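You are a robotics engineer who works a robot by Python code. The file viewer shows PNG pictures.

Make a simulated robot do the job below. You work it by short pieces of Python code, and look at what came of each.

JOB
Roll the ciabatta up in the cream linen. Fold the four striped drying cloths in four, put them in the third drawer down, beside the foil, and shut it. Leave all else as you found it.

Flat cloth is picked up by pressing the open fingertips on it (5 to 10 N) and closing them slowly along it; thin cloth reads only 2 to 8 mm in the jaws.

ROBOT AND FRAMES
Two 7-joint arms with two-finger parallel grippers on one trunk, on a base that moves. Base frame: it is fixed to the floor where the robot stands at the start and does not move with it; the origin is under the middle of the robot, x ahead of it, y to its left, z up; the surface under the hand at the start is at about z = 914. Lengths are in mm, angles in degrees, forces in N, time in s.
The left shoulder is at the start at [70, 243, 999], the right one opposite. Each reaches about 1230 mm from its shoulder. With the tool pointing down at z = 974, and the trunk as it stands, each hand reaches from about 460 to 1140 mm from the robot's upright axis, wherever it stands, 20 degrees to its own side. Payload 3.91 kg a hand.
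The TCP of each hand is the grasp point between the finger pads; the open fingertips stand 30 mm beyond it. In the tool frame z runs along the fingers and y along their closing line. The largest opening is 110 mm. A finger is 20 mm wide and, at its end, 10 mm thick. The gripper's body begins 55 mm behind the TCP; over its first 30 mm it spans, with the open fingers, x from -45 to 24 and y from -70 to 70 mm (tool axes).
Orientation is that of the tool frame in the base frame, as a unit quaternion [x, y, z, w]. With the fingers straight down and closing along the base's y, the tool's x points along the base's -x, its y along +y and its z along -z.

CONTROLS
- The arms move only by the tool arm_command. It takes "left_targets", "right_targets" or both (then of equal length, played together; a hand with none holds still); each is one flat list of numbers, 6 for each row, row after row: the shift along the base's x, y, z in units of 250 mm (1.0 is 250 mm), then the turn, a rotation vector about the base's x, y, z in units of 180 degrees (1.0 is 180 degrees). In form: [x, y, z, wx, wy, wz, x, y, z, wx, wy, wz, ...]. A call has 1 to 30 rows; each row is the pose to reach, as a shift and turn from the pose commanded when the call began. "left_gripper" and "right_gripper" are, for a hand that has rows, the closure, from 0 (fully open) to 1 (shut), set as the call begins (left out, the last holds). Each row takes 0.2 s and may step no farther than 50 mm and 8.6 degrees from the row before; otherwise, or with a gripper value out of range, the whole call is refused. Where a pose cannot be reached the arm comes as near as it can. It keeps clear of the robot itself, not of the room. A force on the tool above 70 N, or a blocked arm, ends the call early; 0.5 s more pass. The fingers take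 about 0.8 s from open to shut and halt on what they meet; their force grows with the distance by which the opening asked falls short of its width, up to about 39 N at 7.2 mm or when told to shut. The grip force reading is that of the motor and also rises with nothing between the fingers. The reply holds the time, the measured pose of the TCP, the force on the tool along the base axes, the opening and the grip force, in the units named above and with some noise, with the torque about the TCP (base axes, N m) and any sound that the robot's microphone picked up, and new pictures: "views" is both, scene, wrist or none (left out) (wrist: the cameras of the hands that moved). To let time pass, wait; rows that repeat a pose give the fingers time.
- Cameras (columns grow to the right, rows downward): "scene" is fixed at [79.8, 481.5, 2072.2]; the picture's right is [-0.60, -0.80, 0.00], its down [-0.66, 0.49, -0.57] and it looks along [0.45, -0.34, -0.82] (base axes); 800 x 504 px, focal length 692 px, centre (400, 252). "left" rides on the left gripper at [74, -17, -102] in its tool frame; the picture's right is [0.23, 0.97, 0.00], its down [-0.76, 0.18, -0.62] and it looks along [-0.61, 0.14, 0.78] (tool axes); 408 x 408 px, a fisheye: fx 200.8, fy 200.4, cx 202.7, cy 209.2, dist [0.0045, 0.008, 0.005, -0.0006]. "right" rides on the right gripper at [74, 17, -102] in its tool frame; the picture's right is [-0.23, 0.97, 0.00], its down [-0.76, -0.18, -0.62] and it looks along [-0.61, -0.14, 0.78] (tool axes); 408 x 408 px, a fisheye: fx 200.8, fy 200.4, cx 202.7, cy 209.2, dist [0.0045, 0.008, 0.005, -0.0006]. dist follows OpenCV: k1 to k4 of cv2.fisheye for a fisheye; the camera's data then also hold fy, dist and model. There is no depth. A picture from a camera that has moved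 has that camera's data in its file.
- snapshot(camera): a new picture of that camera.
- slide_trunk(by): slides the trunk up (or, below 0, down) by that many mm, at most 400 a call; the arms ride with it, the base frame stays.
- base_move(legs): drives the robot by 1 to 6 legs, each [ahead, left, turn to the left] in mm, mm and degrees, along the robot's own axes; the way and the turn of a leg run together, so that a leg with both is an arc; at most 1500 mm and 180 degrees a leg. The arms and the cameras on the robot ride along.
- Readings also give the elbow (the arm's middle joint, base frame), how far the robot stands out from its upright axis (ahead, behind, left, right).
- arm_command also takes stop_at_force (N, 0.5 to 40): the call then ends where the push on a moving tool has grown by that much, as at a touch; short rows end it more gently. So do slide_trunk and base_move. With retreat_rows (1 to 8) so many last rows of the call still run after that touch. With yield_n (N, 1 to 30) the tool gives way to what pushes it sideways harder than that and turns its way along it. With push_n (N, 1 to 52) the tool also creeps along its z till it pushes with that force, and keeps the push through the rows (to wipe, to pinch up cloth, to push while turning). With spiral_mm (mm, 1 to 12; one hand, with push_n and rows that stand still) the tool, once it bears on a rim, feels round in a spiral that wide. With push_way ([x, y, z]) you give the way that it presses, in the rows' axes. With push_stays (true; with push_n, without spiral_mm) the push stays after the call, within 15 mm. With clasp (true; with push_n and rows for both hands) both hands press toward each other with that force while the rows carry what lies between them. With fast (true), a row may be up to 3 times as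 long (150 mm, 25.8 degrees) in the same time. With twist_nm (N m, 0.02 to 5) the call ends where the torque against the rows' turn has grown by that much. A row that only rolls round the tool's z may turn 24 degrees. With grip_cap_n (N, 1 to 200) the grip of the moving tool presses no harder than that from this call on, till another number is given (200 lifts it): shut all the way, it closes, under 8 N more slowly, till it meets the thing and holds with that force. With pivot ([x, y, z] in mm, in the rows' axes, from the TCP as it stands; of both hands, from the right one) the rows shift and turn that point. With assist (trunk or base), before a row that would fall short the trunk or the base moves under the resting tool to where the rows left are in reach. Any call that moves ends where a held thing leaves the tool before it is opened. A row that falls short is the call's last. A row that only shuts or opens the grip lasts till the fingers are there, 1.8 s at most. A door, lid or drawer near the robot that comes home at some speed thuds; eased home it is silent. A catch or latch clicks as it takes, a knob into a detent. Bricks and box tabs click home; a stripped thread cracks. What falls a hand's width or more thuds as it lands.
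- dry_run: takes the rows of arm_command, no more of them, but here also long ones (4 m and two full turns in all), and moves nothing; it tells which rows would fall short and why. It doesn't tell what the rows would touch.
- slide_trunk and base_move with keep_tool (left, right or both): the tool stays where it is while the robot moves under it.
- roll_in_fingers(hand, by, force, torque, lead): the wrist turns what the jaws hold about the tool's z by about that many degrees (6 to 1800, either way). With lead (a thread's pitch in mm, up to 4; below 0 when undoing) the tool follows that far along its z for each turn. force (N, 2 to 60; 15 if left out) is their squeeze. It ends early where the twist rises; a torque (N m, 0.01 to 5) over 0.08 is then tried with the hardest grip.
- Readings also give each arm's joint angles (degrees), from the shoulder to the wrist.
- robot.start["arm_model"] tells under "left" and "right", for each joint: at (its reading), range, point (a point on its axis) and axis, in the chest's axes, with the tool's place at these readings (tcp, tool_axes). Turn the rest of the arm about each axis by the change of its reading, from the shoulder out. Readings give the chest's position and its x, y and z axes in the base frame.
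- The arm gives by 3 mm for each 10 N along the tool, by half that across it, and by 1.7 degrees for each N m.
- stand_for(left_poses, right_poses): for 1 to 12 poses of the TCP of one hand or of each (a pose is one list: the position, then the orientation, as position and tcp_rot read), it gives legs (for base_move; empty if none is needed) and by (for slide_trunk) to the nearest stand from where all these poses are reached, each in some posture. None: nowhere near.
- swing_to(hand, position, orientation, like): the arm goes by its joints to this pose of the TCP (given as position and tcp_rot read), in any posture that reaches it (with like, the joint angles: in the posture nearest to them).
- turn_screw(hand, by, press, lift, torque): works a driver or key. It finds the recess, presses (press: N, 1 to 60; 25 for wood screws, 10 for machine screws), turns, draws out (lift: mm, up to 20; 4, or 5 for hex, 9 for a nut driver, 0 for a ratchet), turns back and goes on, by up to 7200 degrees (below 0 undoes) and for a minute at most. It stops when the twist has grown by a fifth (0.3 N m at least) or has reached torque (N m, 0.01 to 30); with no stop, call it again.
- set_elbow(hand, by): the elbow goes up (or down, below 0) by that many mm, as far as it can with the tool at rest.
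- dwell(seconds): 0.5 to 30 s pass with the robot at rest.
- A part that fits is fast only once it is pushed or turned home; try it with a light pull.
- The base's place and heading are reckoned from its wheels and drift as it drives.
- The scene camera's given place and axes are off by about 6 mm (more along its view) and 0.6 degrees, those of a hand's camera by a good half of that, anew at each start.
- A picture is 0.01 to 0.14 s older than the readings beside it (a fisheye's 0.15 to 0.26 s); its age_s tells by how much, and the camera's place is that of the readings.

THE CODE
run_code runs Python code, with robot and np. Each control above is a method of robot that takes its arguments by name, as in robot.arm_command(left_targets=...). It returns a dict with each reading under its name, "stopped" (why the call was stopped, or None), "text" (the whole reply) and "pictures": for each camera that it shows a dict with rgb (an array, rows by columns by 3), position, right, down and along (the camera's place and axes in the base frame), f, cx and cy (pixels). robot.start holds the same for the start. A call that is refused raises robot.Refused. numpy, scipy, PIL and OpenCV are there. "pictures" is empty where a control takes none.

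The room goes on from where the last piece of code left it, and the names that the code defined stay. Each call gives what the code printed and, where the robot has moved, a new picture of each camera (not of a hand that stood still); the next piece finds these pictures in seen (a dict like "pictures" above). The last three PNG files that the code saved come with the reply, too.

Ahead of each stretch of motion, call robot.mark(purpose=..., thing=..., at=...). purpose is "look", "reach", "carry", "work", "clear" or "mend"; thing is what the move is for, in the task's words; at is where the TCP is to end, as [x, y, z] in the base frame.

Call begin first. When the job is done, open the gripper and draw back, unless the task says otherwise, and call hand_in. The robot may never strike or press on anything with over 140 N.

Request:
begin()

```text
The code runs in /workdir/runs/start0.
time: 0.0
left_position: [825.1, 324.1, 1095.2]
left_tcp_rot: [0.0, 1.0, 0.0, -0.001]
left_ft_force: [0.0, 0.0, 0.0]
left_moment: [0.0, 0.0, 0.0]
left_width: 110.0
left_grip_force: 0.1
left_joint angles: [123.9, 46.1, -108.7, 87.4, 112.4, -97.3, 39.0]
left_elbow: [409.0, 608.0, 1213.0]
right_position: [732.9, -322.0, 1118.4]
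right_tcp_rot: [0.0, 1.0, 0.0, -0.001]
right_ft_force: [0.0, 0.0, 0.0]
right_moment: [0.0, 0.0, 0.0]
right_width: 110.0
right_grip_force: 0.2
right_joint angles: [130.9, 51.9, -110.5, 99.7, -64.2, 98.2, -134.9]
right_elbow: [351.0, -647.0, 1226.0]
trunk travel left (down, up): [-444.0, 496.0]
robot x, y, heading: [2.5, -0.8, 0.1]
stands out: [880.0, 270.0, 700.0, 740.0]
chest position: [9.3, -0.2, 998.6]
chest axes: [[1.0, 0.0, -0.0093], [0.0, 1.0, 0.0002], [0.0093, -0.0002, 1.0]]
at 0 s; pictures: scene, right, left
```

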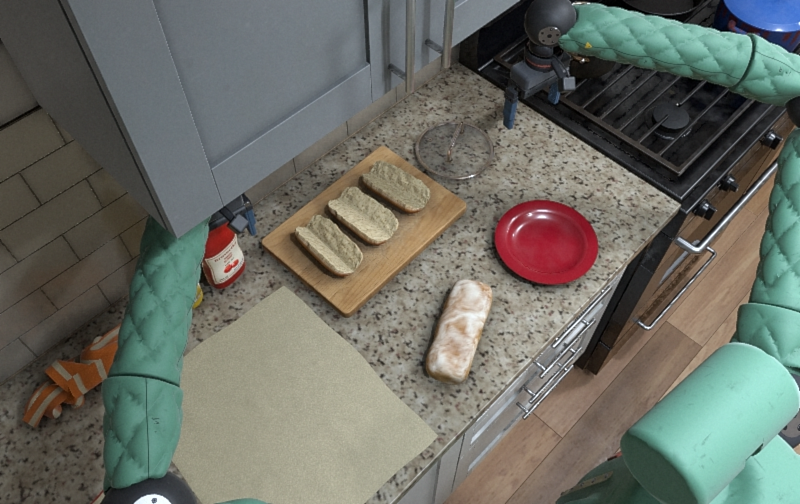

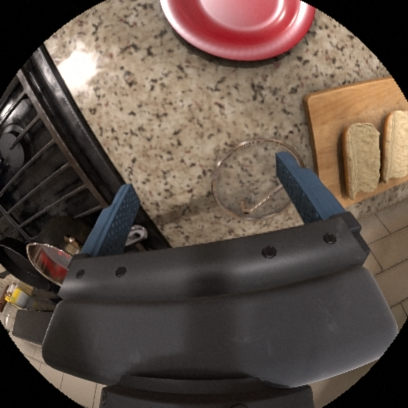

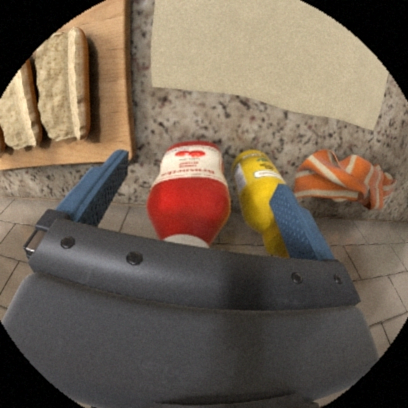

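```python
import numpy as np, cv2, json
from PIL import Image
from scipy.spatial.transform import Rotation as R
print(robot.start.keys())
for k,v in robot.start['pictures'].items():
    print(k,{a:b for a,b in v.items() if a!='rgb'})
print(robot.start['arm_model'])
print([m for m in dir(robot) if not m.startswith('_')])
def ray(p,u,v):
    if 'dist' in p and p.get('dist') is not None and 'fish' in str(p.get('model')):
        K=np.array([[p['f'],0,p['cx']],[0,p.get('fy',p['f']),p['cy']],[0,0,1.]])
        xd=(u-p['cx'])/p['f']; yd=(v-p['cy'])/p.get('fy',p['f'])
        td=np.hypot(xd,yd); k=p['dist']; t=td
        for i in range(10):
            t=td/(1+k[0]*t**2+k[1]*t**4+k[2]*t**6+k[3]*t**8)
        s=np.sin(t)/max(td,1e-9)
        c=np.array([xd*s,yd*s,np.cos(t)])
    else:
        c=np.array([(u-p['cx'])/p['f'],(v-p['cy'])/p['f'],1.])
    d=c[0]*np.array(p['right'])+c[1]*np.array(p['down'])+c[2]*np.array(p['along'])
    return np.array(p['position']),d/np.linalg.norm(d)
def onz(p,u,v,z=914):
    o,d=ray(p,u,v); return np.round(o+d*(z-o[2])/d[2],1)
def onplane(p,u,v,ax,val):
    o,d=ray(p,u,v); return np.round(o+d*(val-o[ax])/d[ax],1)
def proj(p,P):
    P=np.asarray(P,float); D=P-np.array(p['position'])
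    x=D@np.array(p['right']);y=D@np.array(p['down']);z=D@np.array(p['along'])
    if 'dist' in p and p.get('dist') is not None and 'fish' in str(p.get('model')):
        r=np.hypot(x,y); t=np.arctan2(r,z);k=p['dist']
        td=t*(1+k[0]*t**2+k[1]*t**4+k[2]*t**6+k[3]*t**8)
        s=td/np.maximum(r,1e-9)
        return np.stack([p['cx']+p['f']*x*s,p['cy']+p.get('fy',p['f'])*y*s],-1)
    z=np.where(z>1,z,np.nan)
    return np.stack([p['cx']+p['f']*x/z,p['cy']+p['f']*y/z],-1)
def tri(*obs):
    A=np.zeros((3,3));b=np.zeros(3)
    rs=[ray(*o) for o in obs]
    for o,d in rs:
        M=np.eye(3)-np.outer(d,d);A+=M;b+=M@o
    P=np.linalg.solve(A,b)
    return np.round(P,1),[round(float(np.linalg.norm(np.cross(P-o,d))),1) for o,d in rs]
def top(p,x0,x1,y0,y1,z=914,s=1.0,name='top.png',grid=50):
    # up = +x, left = +y
    xs=np.arange(x1,x0,-1/s); ys=np.arange(y1,y0,-1/s)
    X,Y=np.meshgrid(xs,ys,indexing='ij')
    uv=proj(p,np.stack([X,Y,np.full_like(X,z)],-1)).astype(np.float32)
    uv=np.nan_to_num(uv,nan=-10)
    im=cv2.remap(np.ascontiguousarray(p['rgb']),uv[...,0],uv[...,1],cv2.INTER_CUBIC)
    if grid:
        ov=im.copy()
        for x in np.arange(np.ceil(x0/grid)*grid,x1,grid):
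            r=int(round((x1-x)*s)); cv2.line(ov,(0,r),(im.shape[1],r),(0,255,255),1)
        for y in np.arange(np.ceil(y0/grid)*grid,y1,grid):
            c=int(round((y1-y)*s)); cv2.line(ov,(c,0),(c,im.shape[0]),(0,255,255),1)
        im=cv2.addWeighted(im,0.75,ov,0.25,0)
        for x in np.arange(np.ceil(x0/grid)*grid,x1,grid):
            r=int(round((x1-x)*s)); cv2.putText(im,str(int(x)),(2,r-2),0,0.4,(255,255,0),1)
        for y in np.arange(np.ceil(y0/grid)*grid,y1,grid):
            c=int(round((y1-y)*s)); cv2.putText(im,str(int(y)),(c+2,12),0,0.4,(255,255,0),1)
    if name: Image.fromarray(im).save(name)
    return im
def zoom(p,u0,v0,u1,v1,s=3,name='zoom.png'):
    im=cv2.resize(np.ascontiguousarray(p['rgb'][v0:v1,u0:u1]),None,fx=s,fy=s,interpolation=cv2.INTER_CUBIC)
    Image.fromarray(im).save(name)
S0=robot.start['pictures']
zoom(S0['scene'],0,0,800,504,2,'z1.png')
top(S0['scene'],300,1100,-500,900,name='top.png')
zoom(S0['scene'],420,230,720,504,4,'z2.png')
```

```text
dict_keys(['stopped', 'text', 'time', 'left_position', 'left_tcp_rot', 'left_ft_force', 'left_moment', 'left_width', 'left_grip_force', 'left_joint angles', 'left_elbow', 'right_position', 'right_tcp_rot', 'right_ft_force', 'right_moment', 'right_width', 'right_grip_force', 'right_joint angles', 'right_elbow', 'trunk travel left (down, up)', 'robot x, y, heading', 'stands out', 'chest position', 'chest axes', 'pictures', 'arm_model'])
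scene {'position': array([  79.8,  481.5, 2072.2]), 'right': array([-0.599 , -0.8008,  0.    ]), 'down': array([-0.6591,  0.493 , -0.5679]), 'along': array([ 0.4548, -0.3402, -0.8231]), 'f': 692.4, 'cx': 400.0, 'cy': 252.0, 'age_s': 0.037}
right {'position': array([ 659.5, -305.4, 1218.9]), 'right': array([ 2.270e-01,  9.739e-01, -2.000e-04]), 'down': array([ 0.7629, -0.1777,  0.6216]), 'along': array([ 0.6053, -0.1413, -0.7833]), 'f': 200.8, 'cx': 202.7, 'cy': 209.2, 'fy': 200.4, 'dist': array([ 0.0045,  0.008 ,  0.005 , -0.0006]), 'model': 'fisheye', 'age_s': 0.241}
left {'position': array([ 752.2,  306.8, 1196.9]), 'right': array([-0.228 ,  0.9737,  0.0015]), 'down': array([0.7627, 0.1776, 0.6219]), 'along': array([ 0.6053,  0.1429, -0.7831]), 'f': 200.8, 'cx': 202.7, 'cy': 209.2, 'fy': 200.4, 'dist': array([ 0.0045,  0.008 ,  0.005 , -0.0006]), 'model': 'fisheye', 'age_s': 0.214}
{'left': {'at': [123.92, 46.09, -108.66, 87.39, 112.36, -97.32, 38.97], 'range': [[-66.0, 170.0], [-23.0, 147.0], [-147.0, 147.0], [2.0, 144.0], [-164.0, 164.0], [-115.0, 115.0], [-172.0, 172.0]], 'point': [[60.7, 156.1, 1.3], [60.7, 242.7, 1.3], [153.5, 359.6, 64.9], [397.5, 608.0, 217.9], [540.3, 536.2, 254.7], [801.4, 324.5, 302.3], [802.3, 324.5, 247.3]], 'axis': [[0.0, -1.0, 0.0002], [-0.5657, 0.0002, 0.8246], [-0.5718, -0.7205, -0.3922], [0.346, 0.2217, -0.9117], [-0.7691, 0.6235, -0.1403], [-0.6286, -0.7777, -0.0103], [-0.0166, 0.0002, 0.9999]], 'slides': [False, False, False, False, False, False, False], 'tcp': [804.6, 324.5, 112.3], 'tool_axes': [[-0.9999, -0.0004, -0.0166], [-0.0003, 1.0, -0.0002], [0.0166, -0.0002, -0.9999]]}, 'right': {'at': [130.93, 51.92, -110.48, 99.67, -64.24, 98.24, -134.85], 'range': [[-66.0, 170.0], [-23.0, 147.0], [-147.0, 147.0], [2.0, 144.0], [-164.0, 164.0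], [-115.0, 115.0], [-172.0, 172.0]], 'point': [[60.7, -155.7, 1.3], [60.7, -242.3, 1.4], [135.7, -370.0, 67.6], [339.7, -646.5, 230.7], [472.6, -559.6, 271.7], [708.7, -321.4, 324.0], [709.6, -321.4, 269.0]], 'axis': [[0.0, -1.0, 0.0002], [0.6622, -0.0001, -0.7493], [0.4621, -0.7871, 0.4086], [-0.414, 0.216, 0.8843], [0.6955, 0.7018, 0.1542], [-0.7089, 0.7052, -0.0126], [0.0167, -0.0011, -0.9999]], 'slides': [False, False, False, False, False, False, False], 'tcp': [711.9, -321.6, 134.1], 'tool_axes': [[-0.9999, 0.0, -0.0167], [0.0, 1.0, -0.0011], [0.0167, -0.0011, -0.9999]]}}
['Refused', 'start']
at 0 s; pictures: z1.png, top.png, z2.png
```

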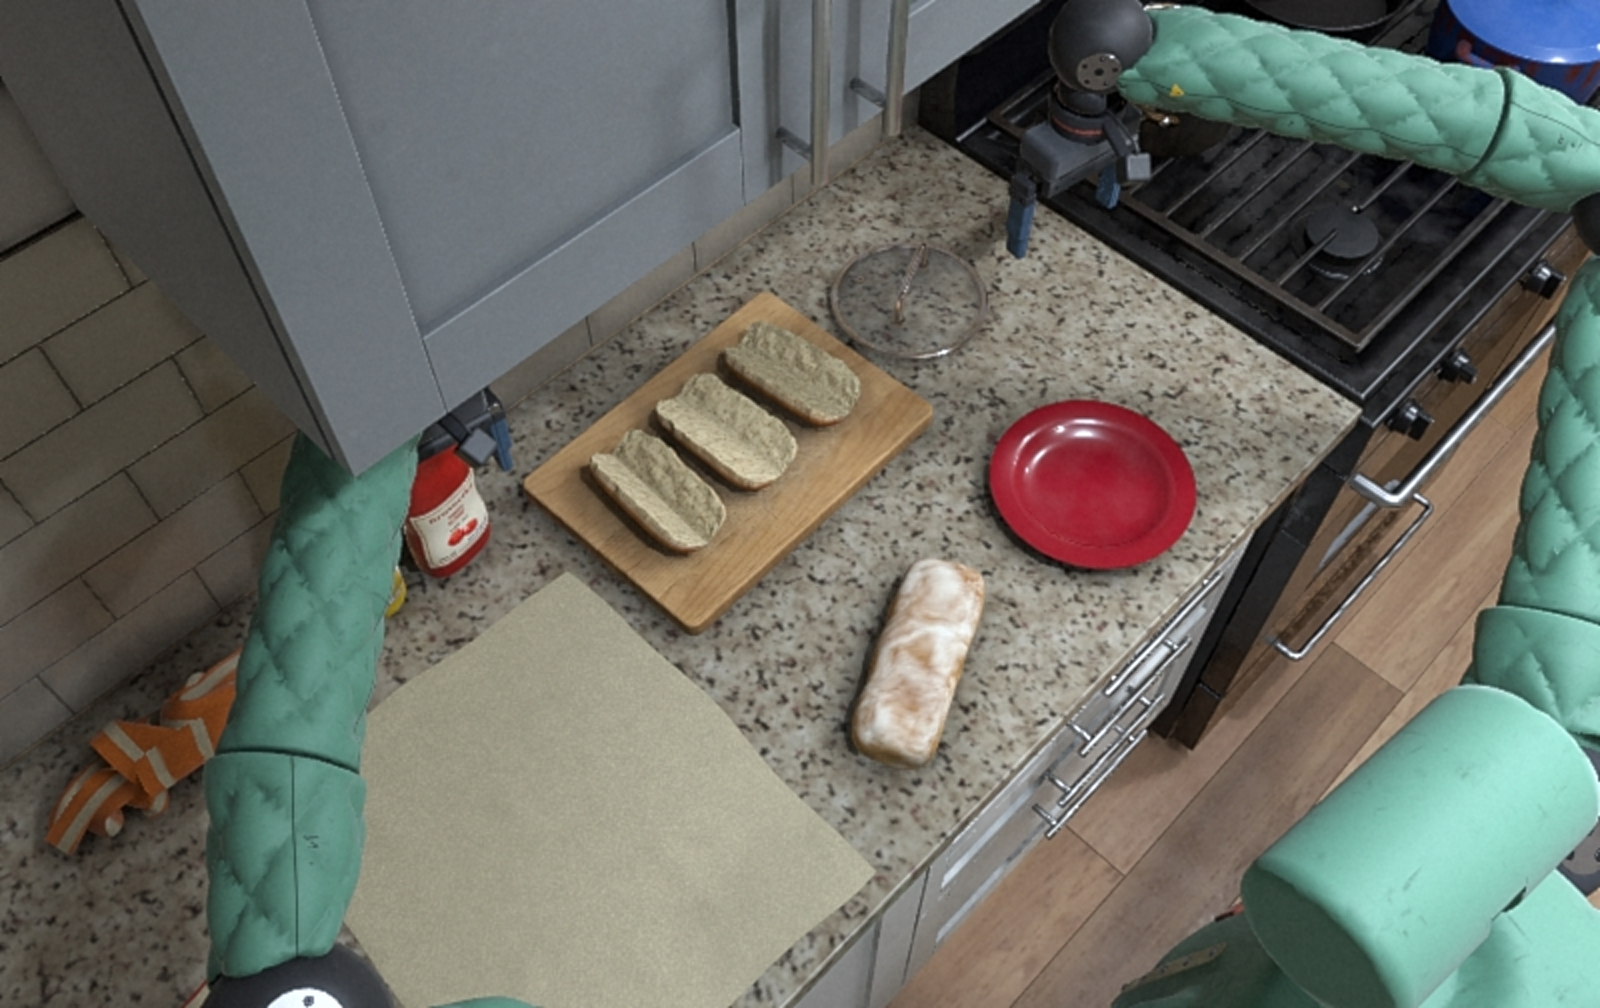

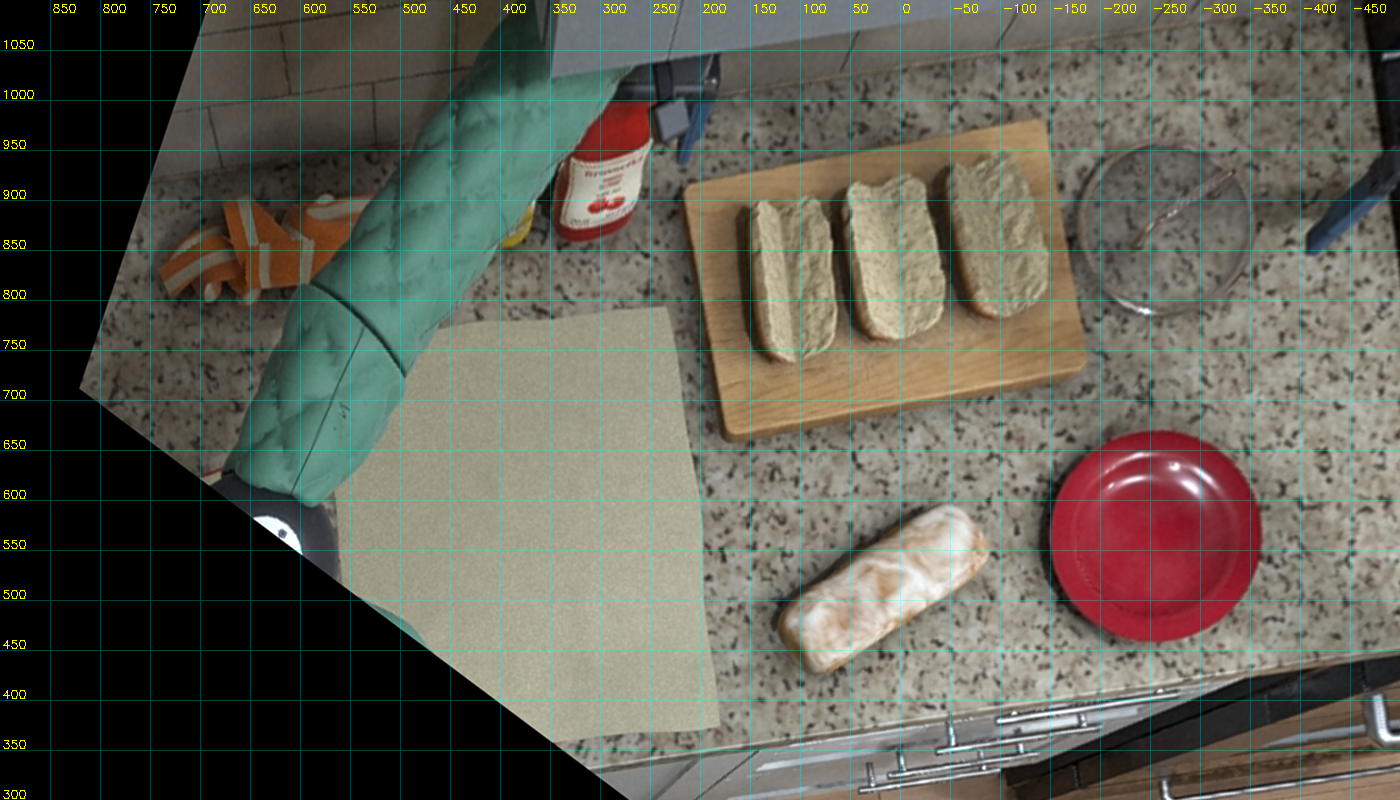

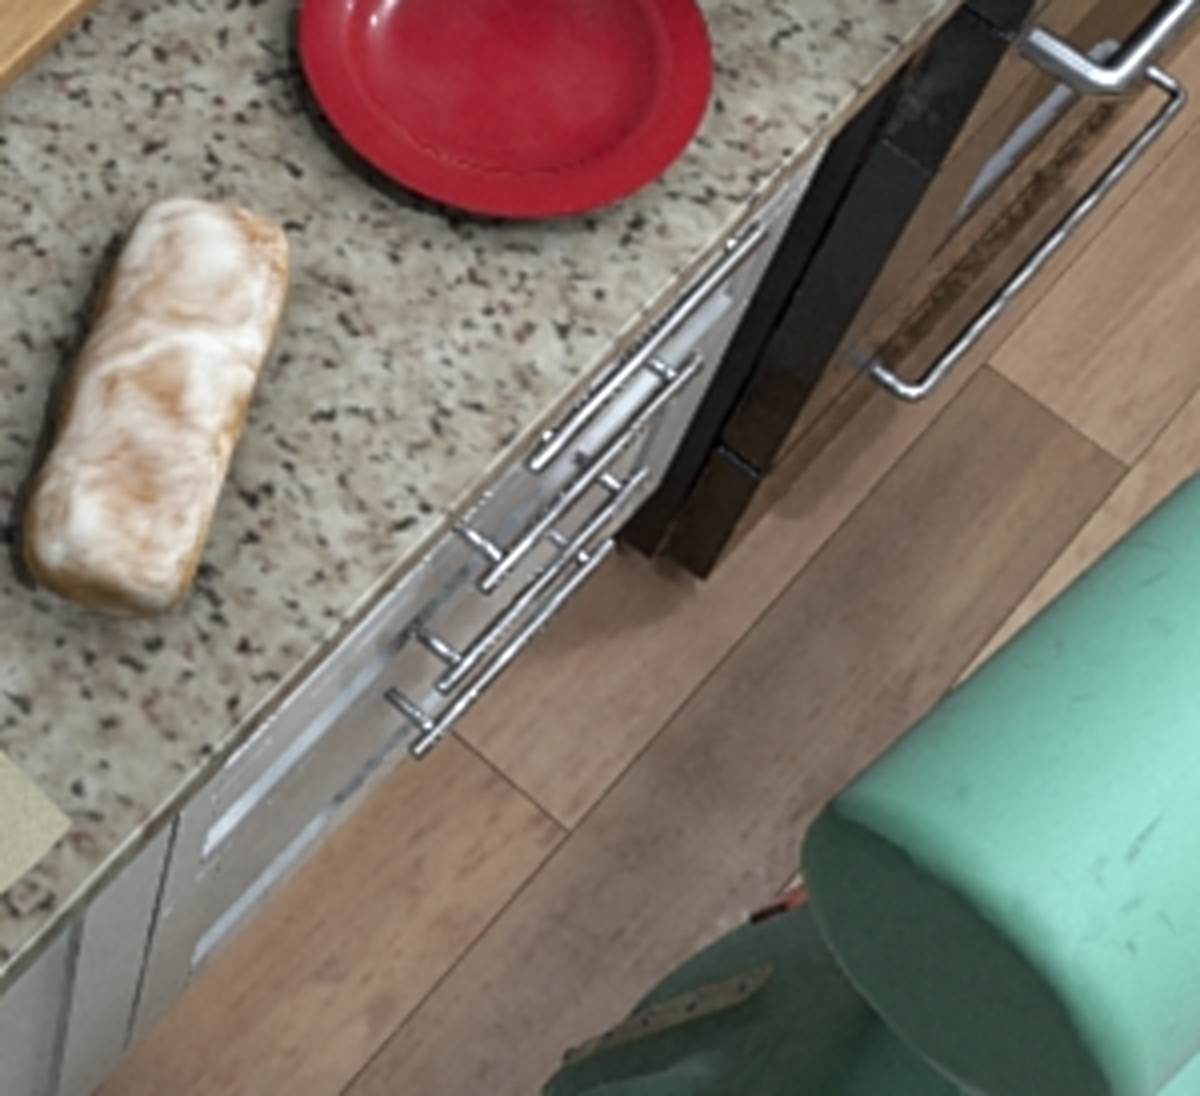

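```python
zoom(S0['left'],0,0,408,408,3,'z1.png')
top(S0['left'],300,1100,-100,1300,name='top.png')
zoom(S0['scene'],0,300,250,504,5,'z2.png')
print(robot.start['text'])
```

```text
time: 0.0
left_position: [825.1, 324.1, 1095.2]
left_tcp_rot: [0.0, 1.0, 0.0, -0.001]
left_ft_force: [0.0, 0.0, 0.0]
left_moment: [0.0, 0.0, 0.0]
left_width: 110.0
left_grip_force: 0.1
left_joint angles: [123.9, 46.1, -108.7, 87.4, 112.4, -97.3, 39.0]
left_elbow: [409.0, 608.0, 1213.0]
right_position: [732.9, -322.0, 1118.4]
right_tcp_rot: [0.0, 1.0, 0.0, -0.001]
right_ft_force: [0.0, 0.0, 0.0]
right_moment: [0.0, 0.0, 0.0]
right_width: 110.0
right_grip_force: 0.2
right_joint angles: [130.9, 51.9, -110.5, 99.7, -64.2, 98.2, -134.9]
right_elbow: [351.0, -647.0, 1226.0]
trunk travel left (down, up): [-444.0, 496.0]
robot x, y, heading: [2.5, -0.8, 0.1]
stands out: [880.0, 270.0, 700.0, 740.0]
chest position: [9.3, -0.2, 998.6]
chest axes: [[1.0, 0.0, -0.0093], [0.0, 1.0, 0.0002], [0.0093, -0.0002, 1.0]]
at 0 s; pictures: z1.png, top.png, z2.png
```

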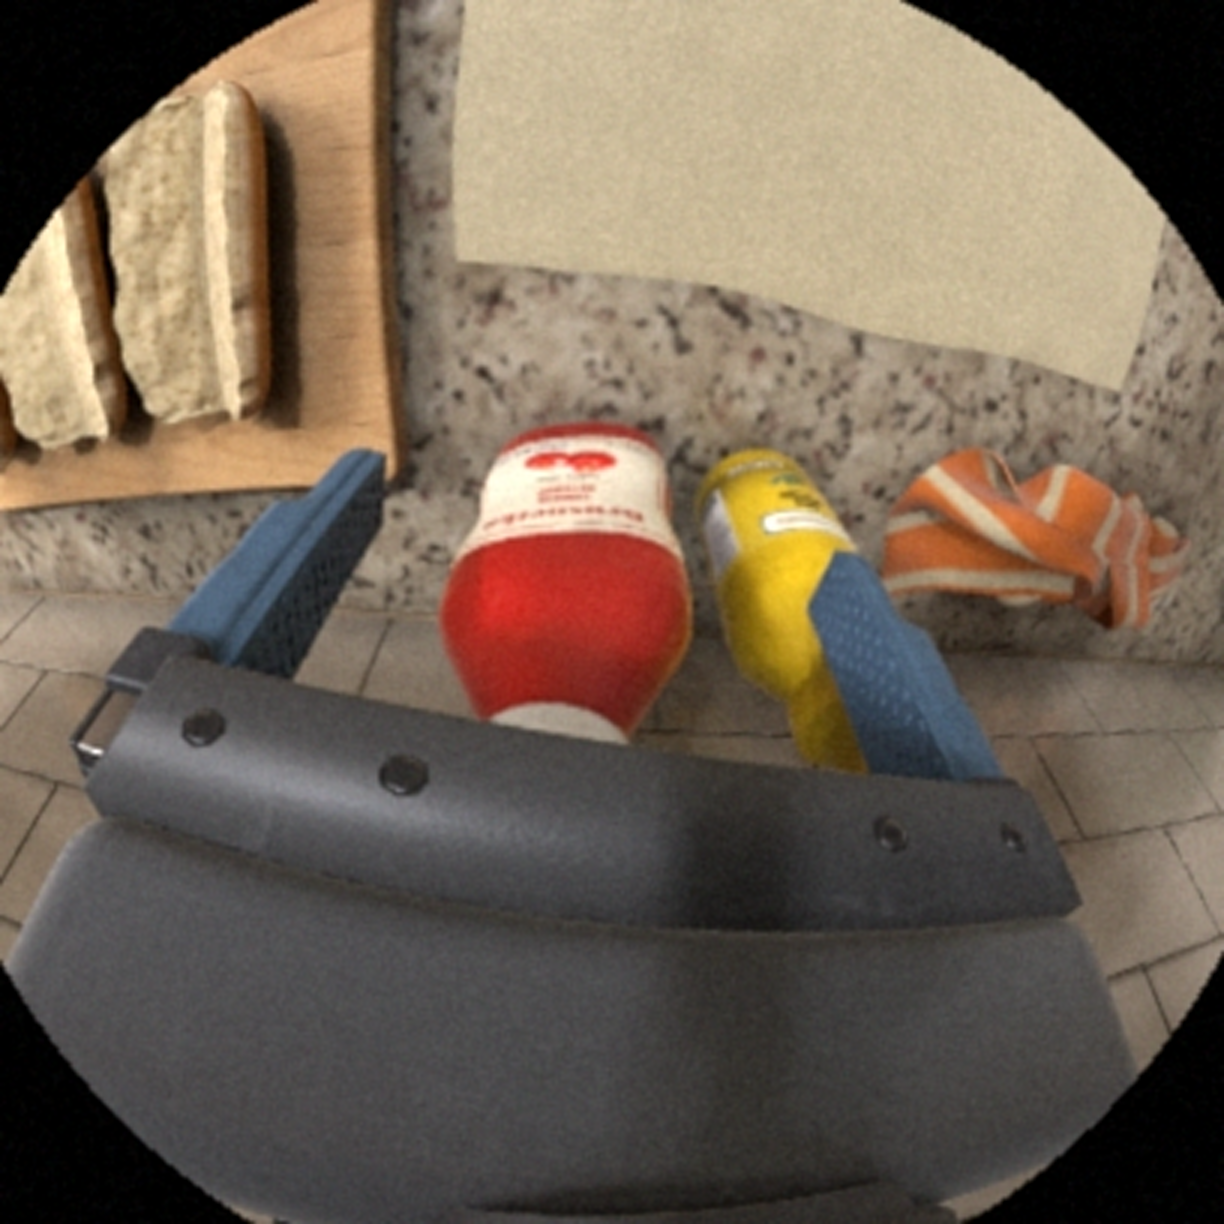

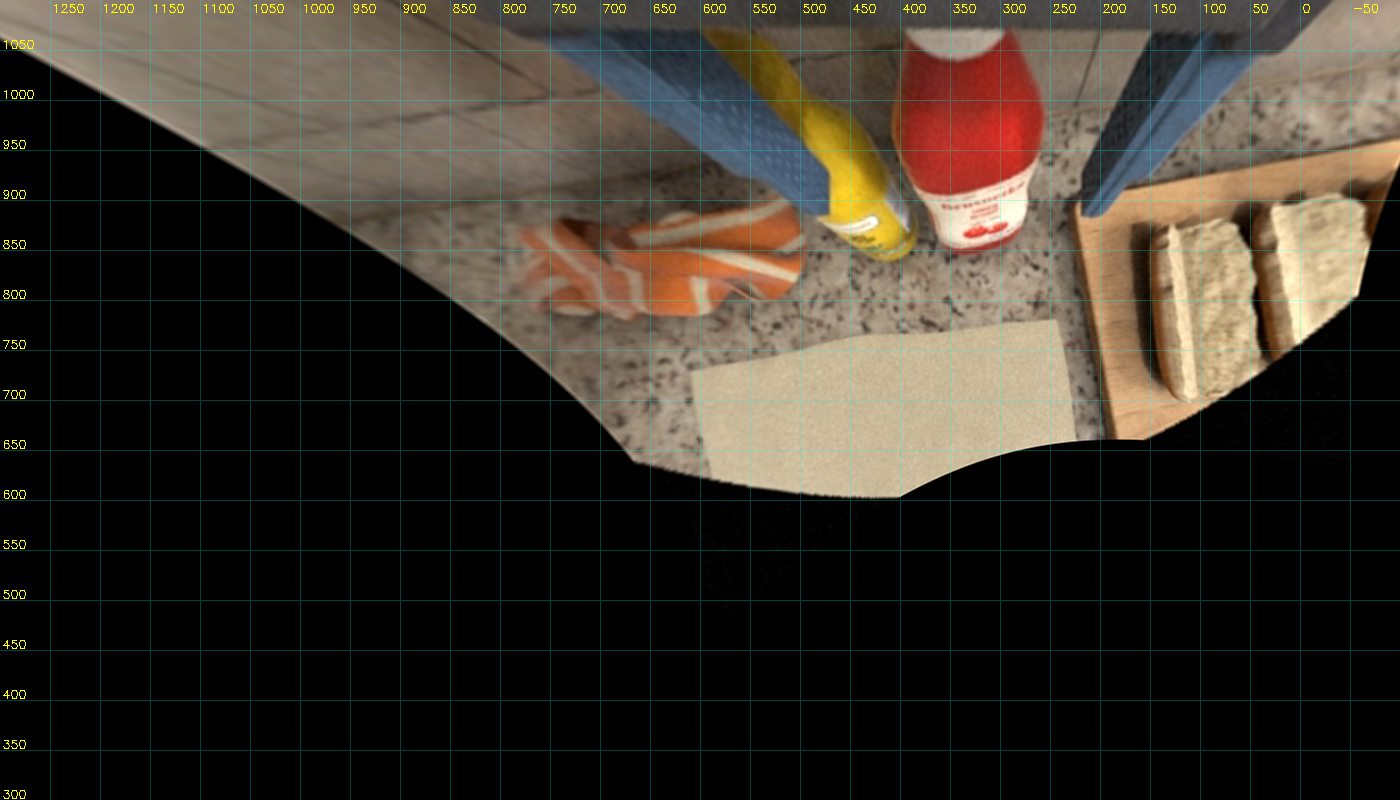

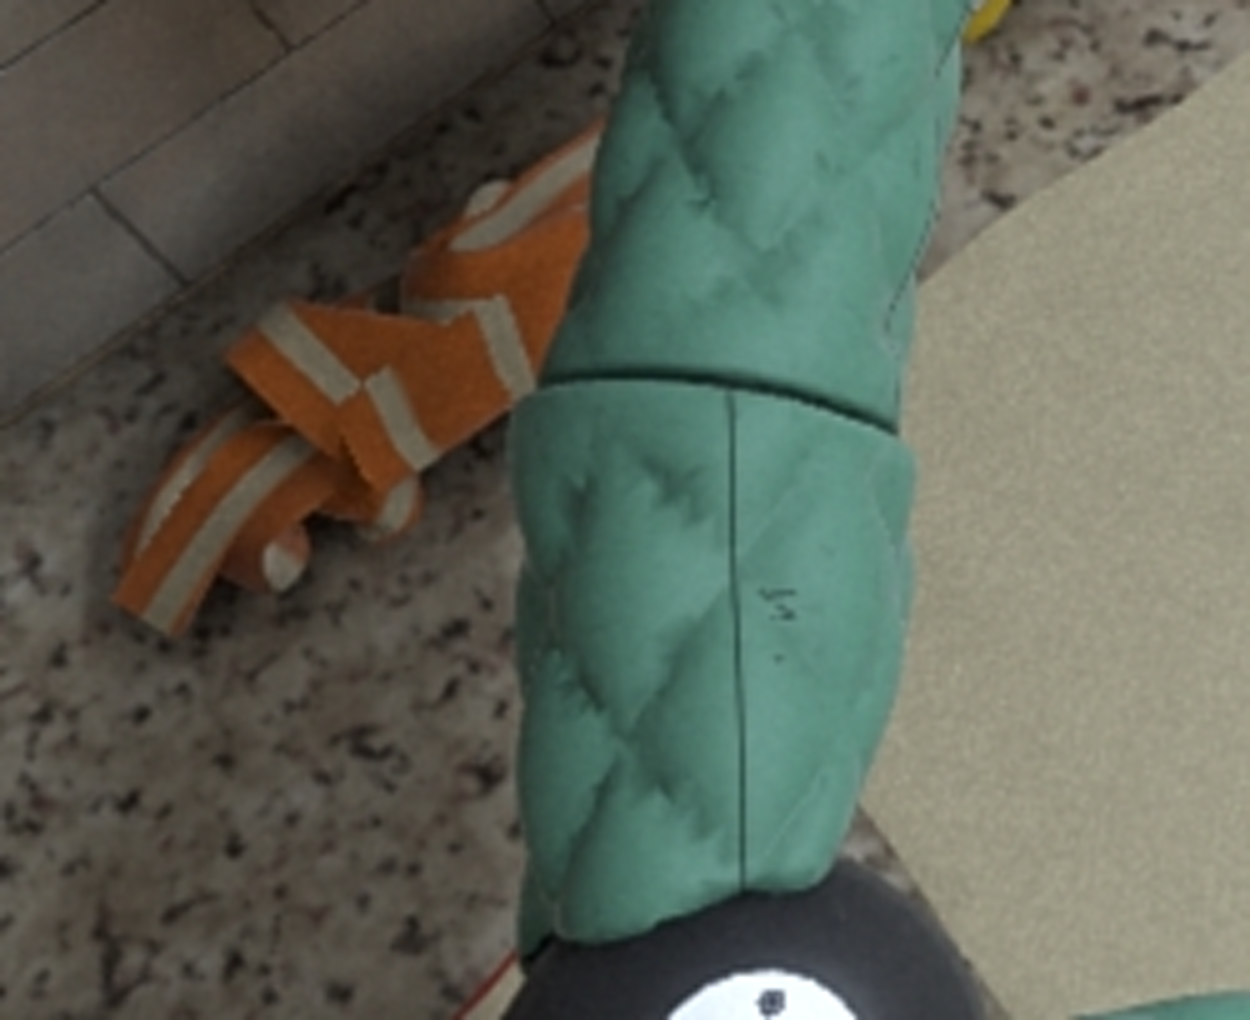

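```python
sc=S0['scene']
a=onz(sc,680.5,205);b=onz(sc,392,500);print(a,b,np.degrees(np.arctan2(a[0]-b[0],b[1]-a[1])))
a=onz(sc,0,384);b=onz(sc,405,97);print(a,b,np.degrees(np.arctan2(b[0]-a[0],a[1]-b[1])))
TH=8.3
RC=R.from_euler('z',TH,degrees=True)
def c2b(p): return RC.apply(np.asarray(p,float))
def b2c(p): return RC.inv().apply(np.asarray(p,float))
def cpic(p):
    q=dict(p)
    for k in ['position','right','down','along']: q[k]=b2c(p[k])
    return q
C=cpic(sc)
print('edge',onz(C,680.5,205),onz(C,392,500),'wall',onz(C,0,384),onz(C,405,97))
print('linen',onz(C,284,286),onz(C,437.5,436))
for z in (1370,1400,1430): print('cab',onz(C,178,237,z),onz(C,372,101,z))
for nm,(u,v) in dict(h1l=(534,466),h1r=(762,228),h2l=(486,588),h2r=(699,357),h3l=(443,688),h3r=(647,470),h4l=(417,752),h4r=(612,542)).items():
    print(nm,[onplane(C,420+u/4,230+v/4,0,x) for x in (350,360)])
top(C,300,1100,-600,800,z=944,name='top.png')
R0=R.from_quat([0,1,0,0])
def ori(yaw=0,ty=0,tx=0):
    # counter frame: yaw about z, then tilt about v (ty>0: fingers point back to -u), then about u (tx>0: fingers point to +v)
    return R.from_euler('x',tx,degrees=True)*R.from_euler('y',ty,degrees=True)*R.from_euler('z',yaw,degrees=True)*R0
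last=robot.start
def pose(h,r=None):
    r=r or last
    return b2c(r[h+'_position']),RC.inv()*R.from_quat(r[h+'_tcp_rot'])
print(pose('left')[0],pose('right')[0])
```

```text
[ 459. -549.  914.] [334.4 307.3 914. ] 8.27899032769564
[919.4 750.6 914. ] [1075.  -277.9  914. ] 8.602940910087838
edge [ 375.  -609.6  914. ] [375.3 255.8 914. ] wall [1018.2  610.   914. ] [1023.6 -430.2  914. ]
linen [816.8 117.3 914. ] [396.  125.3 914. ]
cab [ 703.3  301.6 1370. ] [ 707.1  -38.1 1370. ]
cab [ 679.6  308.6 1400. ] [ 683.2  -16.6 1400. ]
cab [ 655.9  315.6 1430. ] [ 659.4    4.9 1430. ]
h1l [array([ 350. , -121.8,  969.5]), array([ 360. , -150.9,  914.8])]
h1r [array([ 350. , -292.9,  973.3]), array([ 360. , -330.5,  918.8])]
h2l [array([ 350. , -123. ,  839.1]), array([ 360. , -152.1,  777.9])]
h2r [array([ 350. , -290.1,  853.8]), array([ 360. , -327.5,  793.3])]
h3l [array([ 350. , -118.8,  722.8]), array([ 360. , -147.8,  655.8])]
h3r [array([ 350. , -293. ,  725.1]), array([ 360. , -330.6,  658.3])]
h4l [array([ 350. , -118.1,  635.1]), array([ 360. , -147.1,  563.8])]
h4r [array([ 350. , -291.5,  637.6]), array([ 360. , -329.1,  566.4])]
[ 863.24357331  201.59700679 1095.2       ] [ 678.74075409 -424.42596379 1118.4       ]
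at 0 s; pictures: top.png
```

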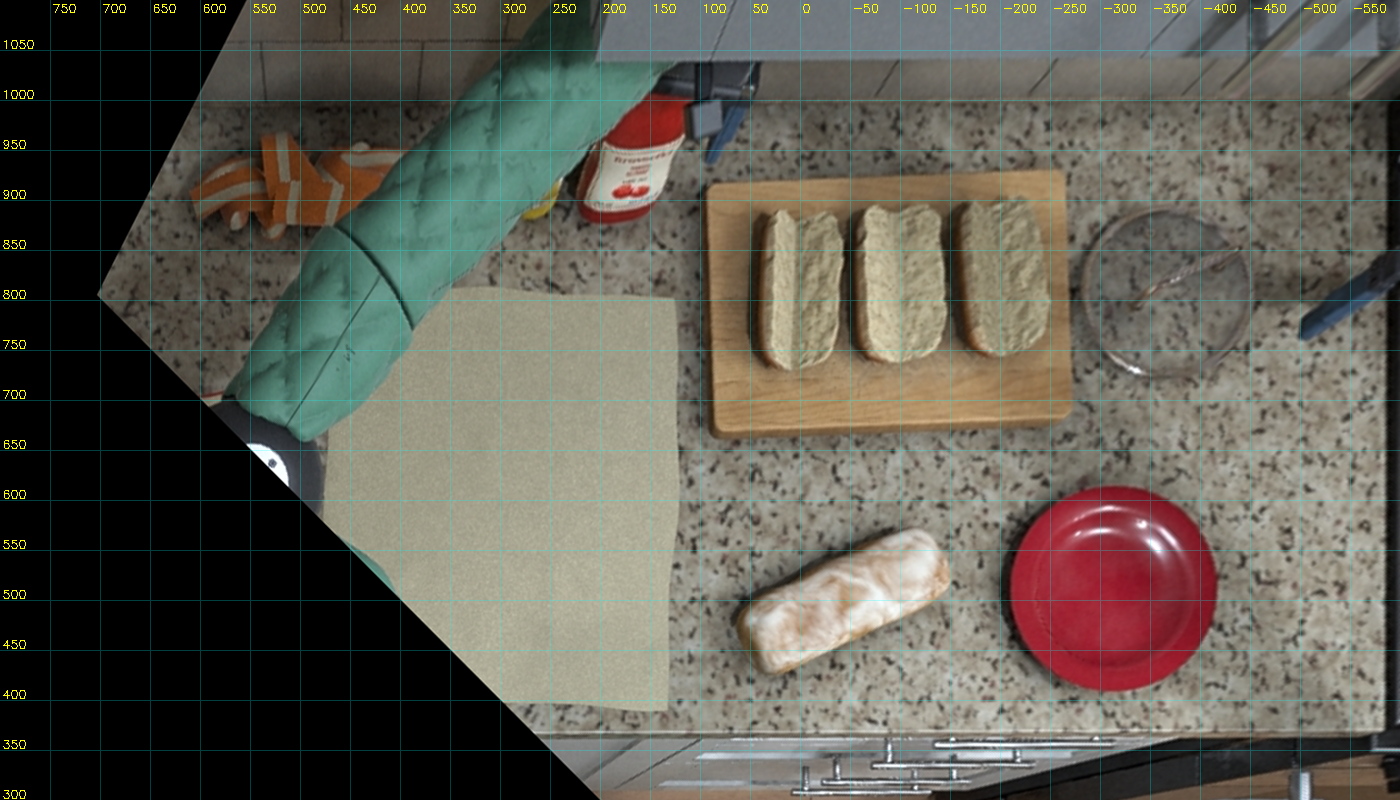

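```python
from scipy.interpolate import PchipInterpolator, CubicSpline
from scipy.spatial.transform import Slerp, RotationSpline
def show(r,hs=('left','right')):
    for h in hs:
        p,q=pose(h,r)
        print(h,np.round(p,1),'z',np.round(q.as_matrix()[:,2],2),'y',np.round(q.as_matrix()[:,1],2),'F',np.round(b2c(r[h+'_ft_force']),1),'w',r[h+'_width'],'g',r[h+'_grip_force'],'elb',np.round(b2c(r[h+'_elbow'])),'J',np.round(r[h+'_joint angles']))
    print('t',r['time'],'stopped',r['stopped'],'base',np.round(b2c([*r['robot x, y, heading'][:2],0])[:2]),round(r['robot x, y, heading'][2]-TH,1),'chest z',r['chest position'][2])
    ex=[l for l in r['text'].split('\n') if not any(l.startswith(k) for k in ('time','left_','right_','trunk travel','robot x','stands out','chest'))]
    if ex: print('  ',' | '.join(ex))
def curve(p0,q0,wps):
    P=np.array([p0]+[np.asarray(w[0],float) for w in wps]); Qs=[q0]
    for w in wps: Qs.append(w[1] if w[1] is not None else Qs[-1])
    return P,Qs
def plan(paths,vmax=45,wmax=7.5,n=None,ease=True,start=None):
    # paths: {hand:[(pos,rot),...]} in counter frame; same number of waypoints for each hand
    cs={h:curve(*((start or {}).get(h) or pose(h)),w) for h,w in paths.items()}
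    m=len(next(iter(paths.values())))
    seg=np.zeros(m)
    for h,(P,Qs) in cs.items():
        for i in range(m):
            seg[i]=max(seg[i],np.linalg.norm(P[i+1]-P[i])/vmax,np.degrees((Qs[i+1]*Qs[i].inv()).magnitude())/wmax,1e-3)
    T=np.r_[0,np.cumsum(seg)]
    fs={h:(PchipInterpolator(T,P,axis=0),Slerp(T,R.concatenate(Qs))) for h,(P,Qs) in cs.items()}
    N=n or max(1,int(np.ceil(T[-1])))
    while True:
        k=np.arange(N)+0.5
        w=np.minimum(1,np.minimum(k+0.3,N-k+0.3)/2.0) if ease else np.ones(N)
        ts=np.clip(np.r_[0,np.cumsum(w)]/w.sum()*T[-1],0,T[-1])
        out={h:(f(ts),s(ts)) for h,(f,s) in fs.items()}
        ok=all(np.linalg.norm(np.diff(P,axis=0),axis=1).max()<=min(49,vmax*1.08) and np.degrees((Q[1:]*Q[:-1].inv()).magnitude()).max()<=min(8.4,wmax*1.1) for P,Q in out.values())
        if ok: return out
        N+=1
def torows(P,Q,i0=0,i1=None):
    i1=i1 or len(P)-1
    rows=[]
    for i in range(i0+1,i1+1):
        rows+=list(c2b(P[i]-P[i0])/250)+list(c2b((Q[i]*Q[i0].inv()).as_rotvec())/np.pi)
    return [float(x) for x in rows]
def dry(paths,**kw):
    out=plan(paths,**kw); N=len(next(iter(out.values()))[0])-1
    idx=np.unique(np.round(np.linspace(0,N,min(N,30)+1)).astype(int))
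    r=robot.dry_run(**{h+'_targets':torows(P[idx],Q[idx]) for h,(P,Q) in out.items()})
    print('dry',N,r['text'])
def go(paths,vmax=45,wmax=7.5,n=None,ease=True,hold=0,quiet=False,**kw):
    global last
    out=plan(paths,vmax,wmax,n,ease); N=len(next(iter(out.values()))[0])-1
    i0=0
    while i0<N:
        i1=min(N,i0+30-hold) if N-i0<=30-hold else min(N-3,i0+30)
        args={}
        for h,(P,Q) in out.items():
            rows=torows(P,Q,i0,i1)
            if i1==N: rows+=rows[-6:]*hold
            args[h+'_targets']=rows
        k2=dict(kw)
        if i1<N: k2.pop('views',None)
        last=robot.arm_command(**args,**k2)
        if last['stopped']: break
        i0=i1
    if not quiet or last['stopped']: show(last,list(paths))
    return last
def mark(purpose,thing,at): robot.mark(purpose=purpose,thing=thing,at=[float(x) for x in c2b(at)])
def rob(p): return b2c(p)
mark('reach','ciabatta',[500,-70,1090])
go({'left':[(b2c([640,310,1105]),ori(-TH)),(b2c([580,300,1190]),ori(-TH))],
    'right':[(b2c([650,-320,1098]),ori(-TH-42)),(b2c([620,-320,1090]),ori(-TH-63))]},left_gripper=0,right_gripper=0)
d=c2b([-120,250,0]); print(d)
```

```text
left [ 615.6  213.7 1191.4] z [-0.  0. -1.] y [0.14 0.99 0.  ] F [0.1 0.1 0. ] w 110.0 g 0.1 elb [ 382.  635. 1230.] J [ 138.   58. -103.  113.  124. -106.   57.]
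right [ 565.7 -405.6 1092.3] z [ 0.   -0.01 -1.  ] y [ 0.95  0.33 -0.  ] F [ 0.1 -0.  -0.2] w 110.0 g 0.0 elb [ 176. -722. 1226.] J [ 141.   59. -118.  116.  -61.   95.  -65.]
t 3.3 stopped None base [ 2. -1.] -8.2 chest z 999.1
   left joints allow a turn about the tool's z of: [230.0, -130.0] | right joints allow a turn about the tool's z of: [240.0, -110.0]
[-154.83214494  230.05870315    0.        ]
at 3 s; pictures: scene, right, left
```

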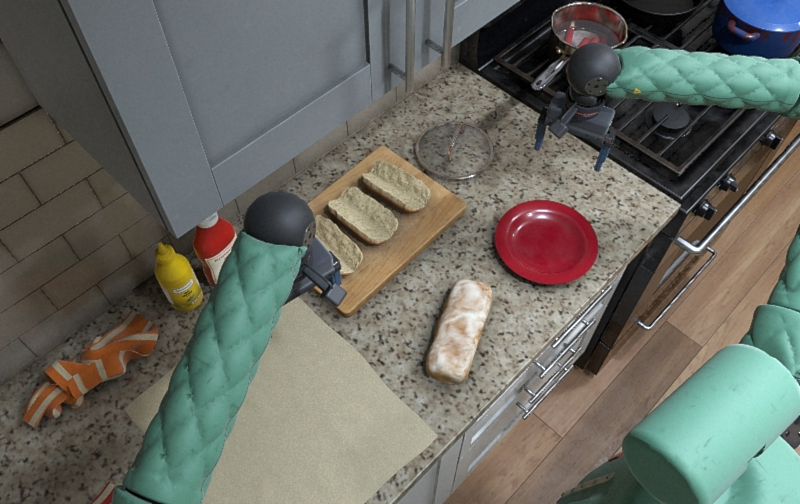

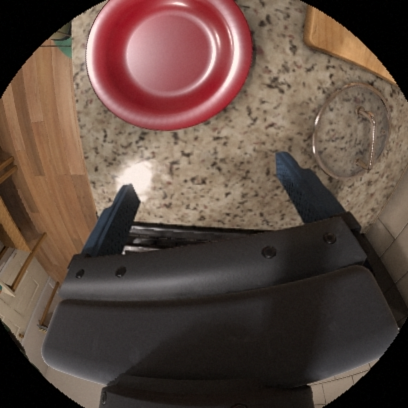

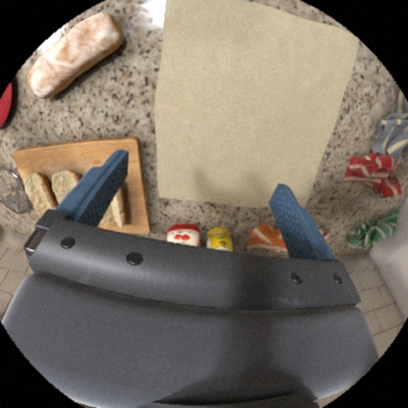

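```python
S1={k:cpic(v) for k,v in seen.items()}
zoom(S1['left'],280,20,408,330,4,'z1.png')
top(S1['left'],200,1100,-300,1200,name='top.png')
zoom(S1['right'],0,0,204,408,3,'z2.png')
L0=cpic(S0['left'])
```

```text
at 3 s; pictures: z1.png, top.png, z2.png
```

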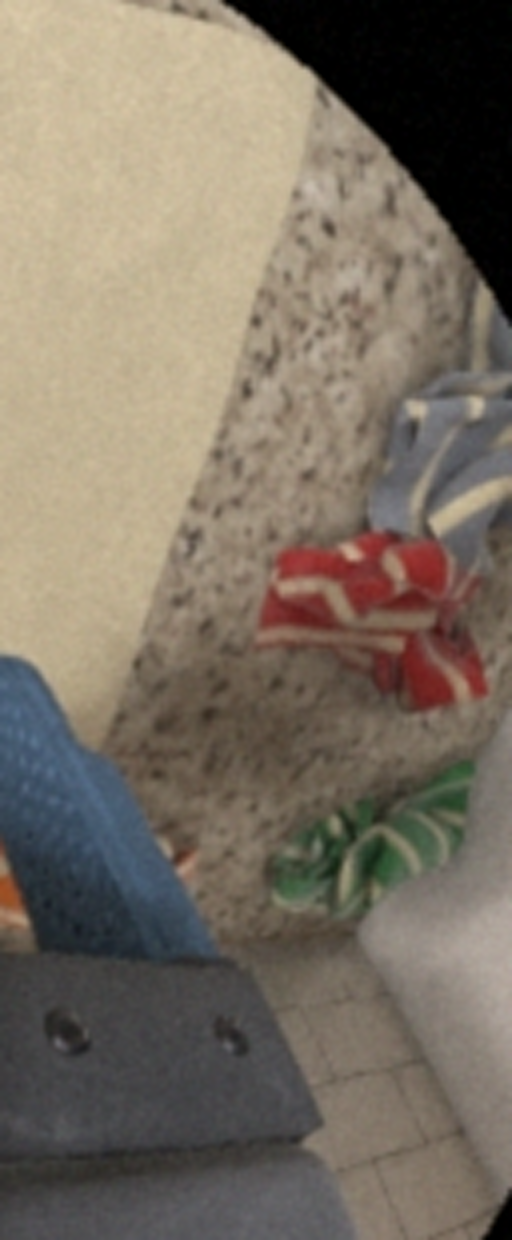

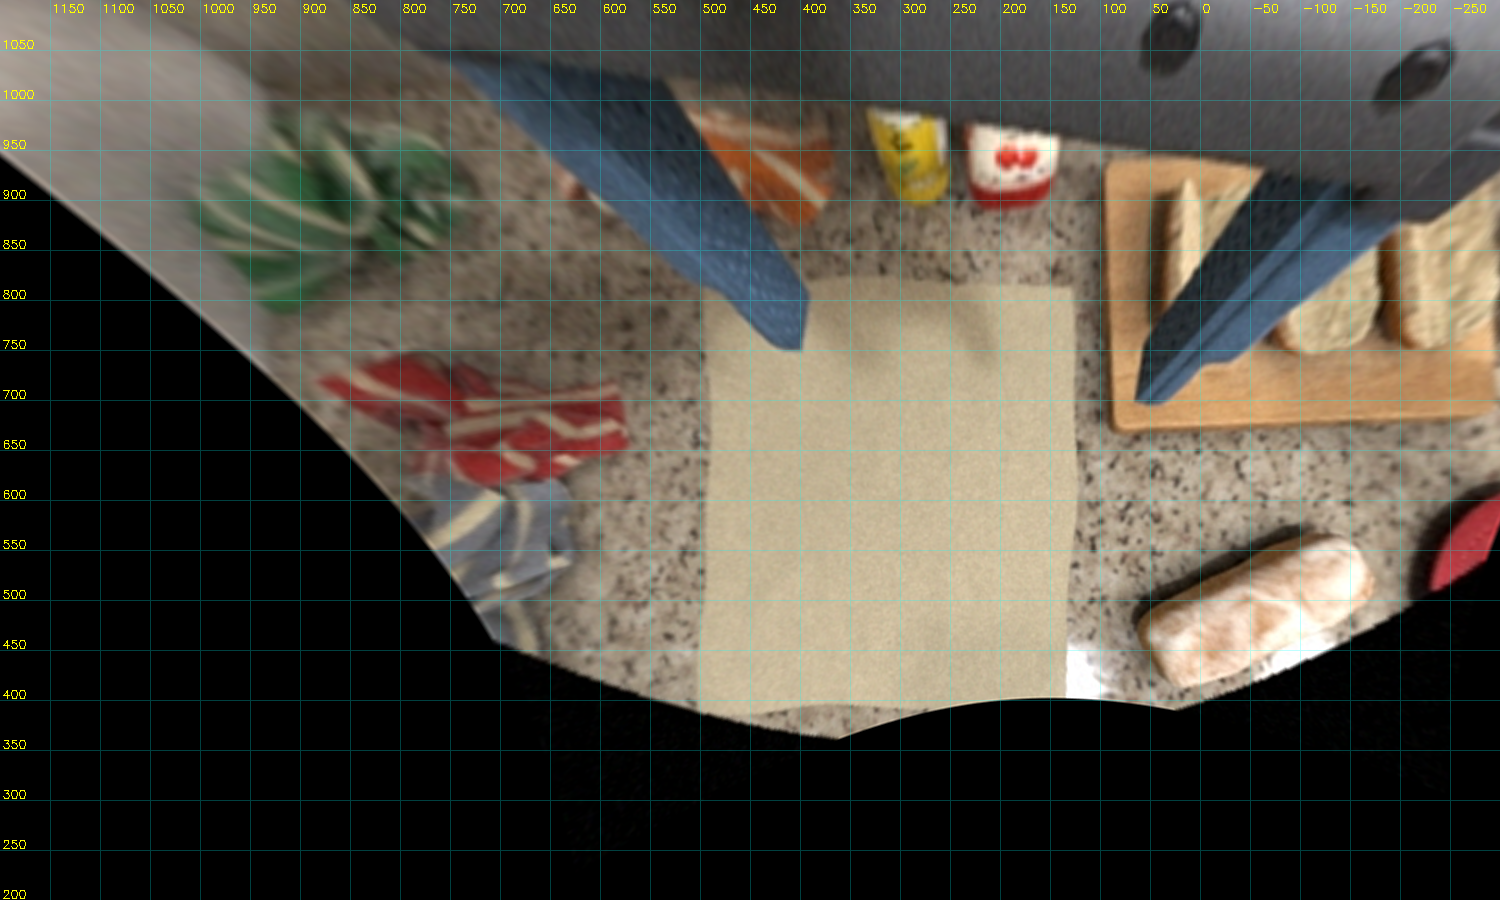

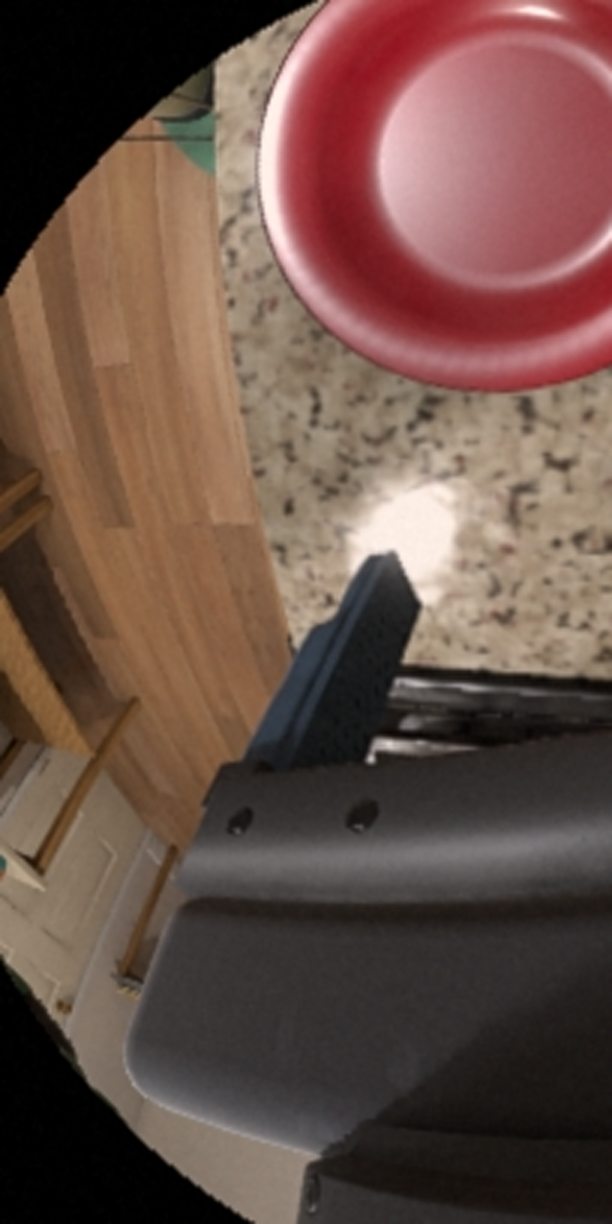

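```python
d=c2b([-130,150,0])
# a leg is an arc: way along the robot's own axes while turning
th=np.radians(8.2); A=np.array([[np.sin(th)/th,-(1-np.cos(th))/th],[(1-np.cos(th))/th,np.sin(th)/th]])
leg=np.linalg.solve(A,d[:2]-np.array([2.5,-0.8])); print(leg)
mark('reach','ciabatta',[490,-170,1092])
last=robot.base_move(legs=[[float(leg[0]),float(leg[1]),8.2]])
show(last)
print({k:v for k,v in last['pictures']['scene'].items() if k!='rgb'})
```

```text
[-143.19519232  141.17335384]
left [ 442.5  455.1 1191.4] z [-0.  0. -1.] y [-0.  1.  0.] F [ 0.1 -0.1  0.1] w 110.0 g 0.1 elb [ 149.  837. 1231.] J [ 138.   58. -103.  113.  124. -106.   57.]
right [ 483.4 -165.  1091.2] z [-0. -0. -1.] y [ 0.89  0.45 -0.  ] F [ 0.2 -0.6 -0.3] w 110.0 g 0.2 elb [ 144. -535. 1225.] J [ 140.   59. -118.  116.  -61.   95.  -65.]
t 5.5 stopped None base [-135.  153.] -0.1 chest z 999.2
{'position': array([  79.8,  481.5, 2072.2]), 'right': array([-0.599 , -0.8008,  0.    ]), 'down': array([-0.6591,  0.493 , -0.5679]), 'along': array([ 0.4548, -0.3402, -0.8231]), 'f': 692.4, 'cx': 400.0, 'cy': 252.0, 'age_s': 0.033}
at 5 s; pictures: scene, right, left
```

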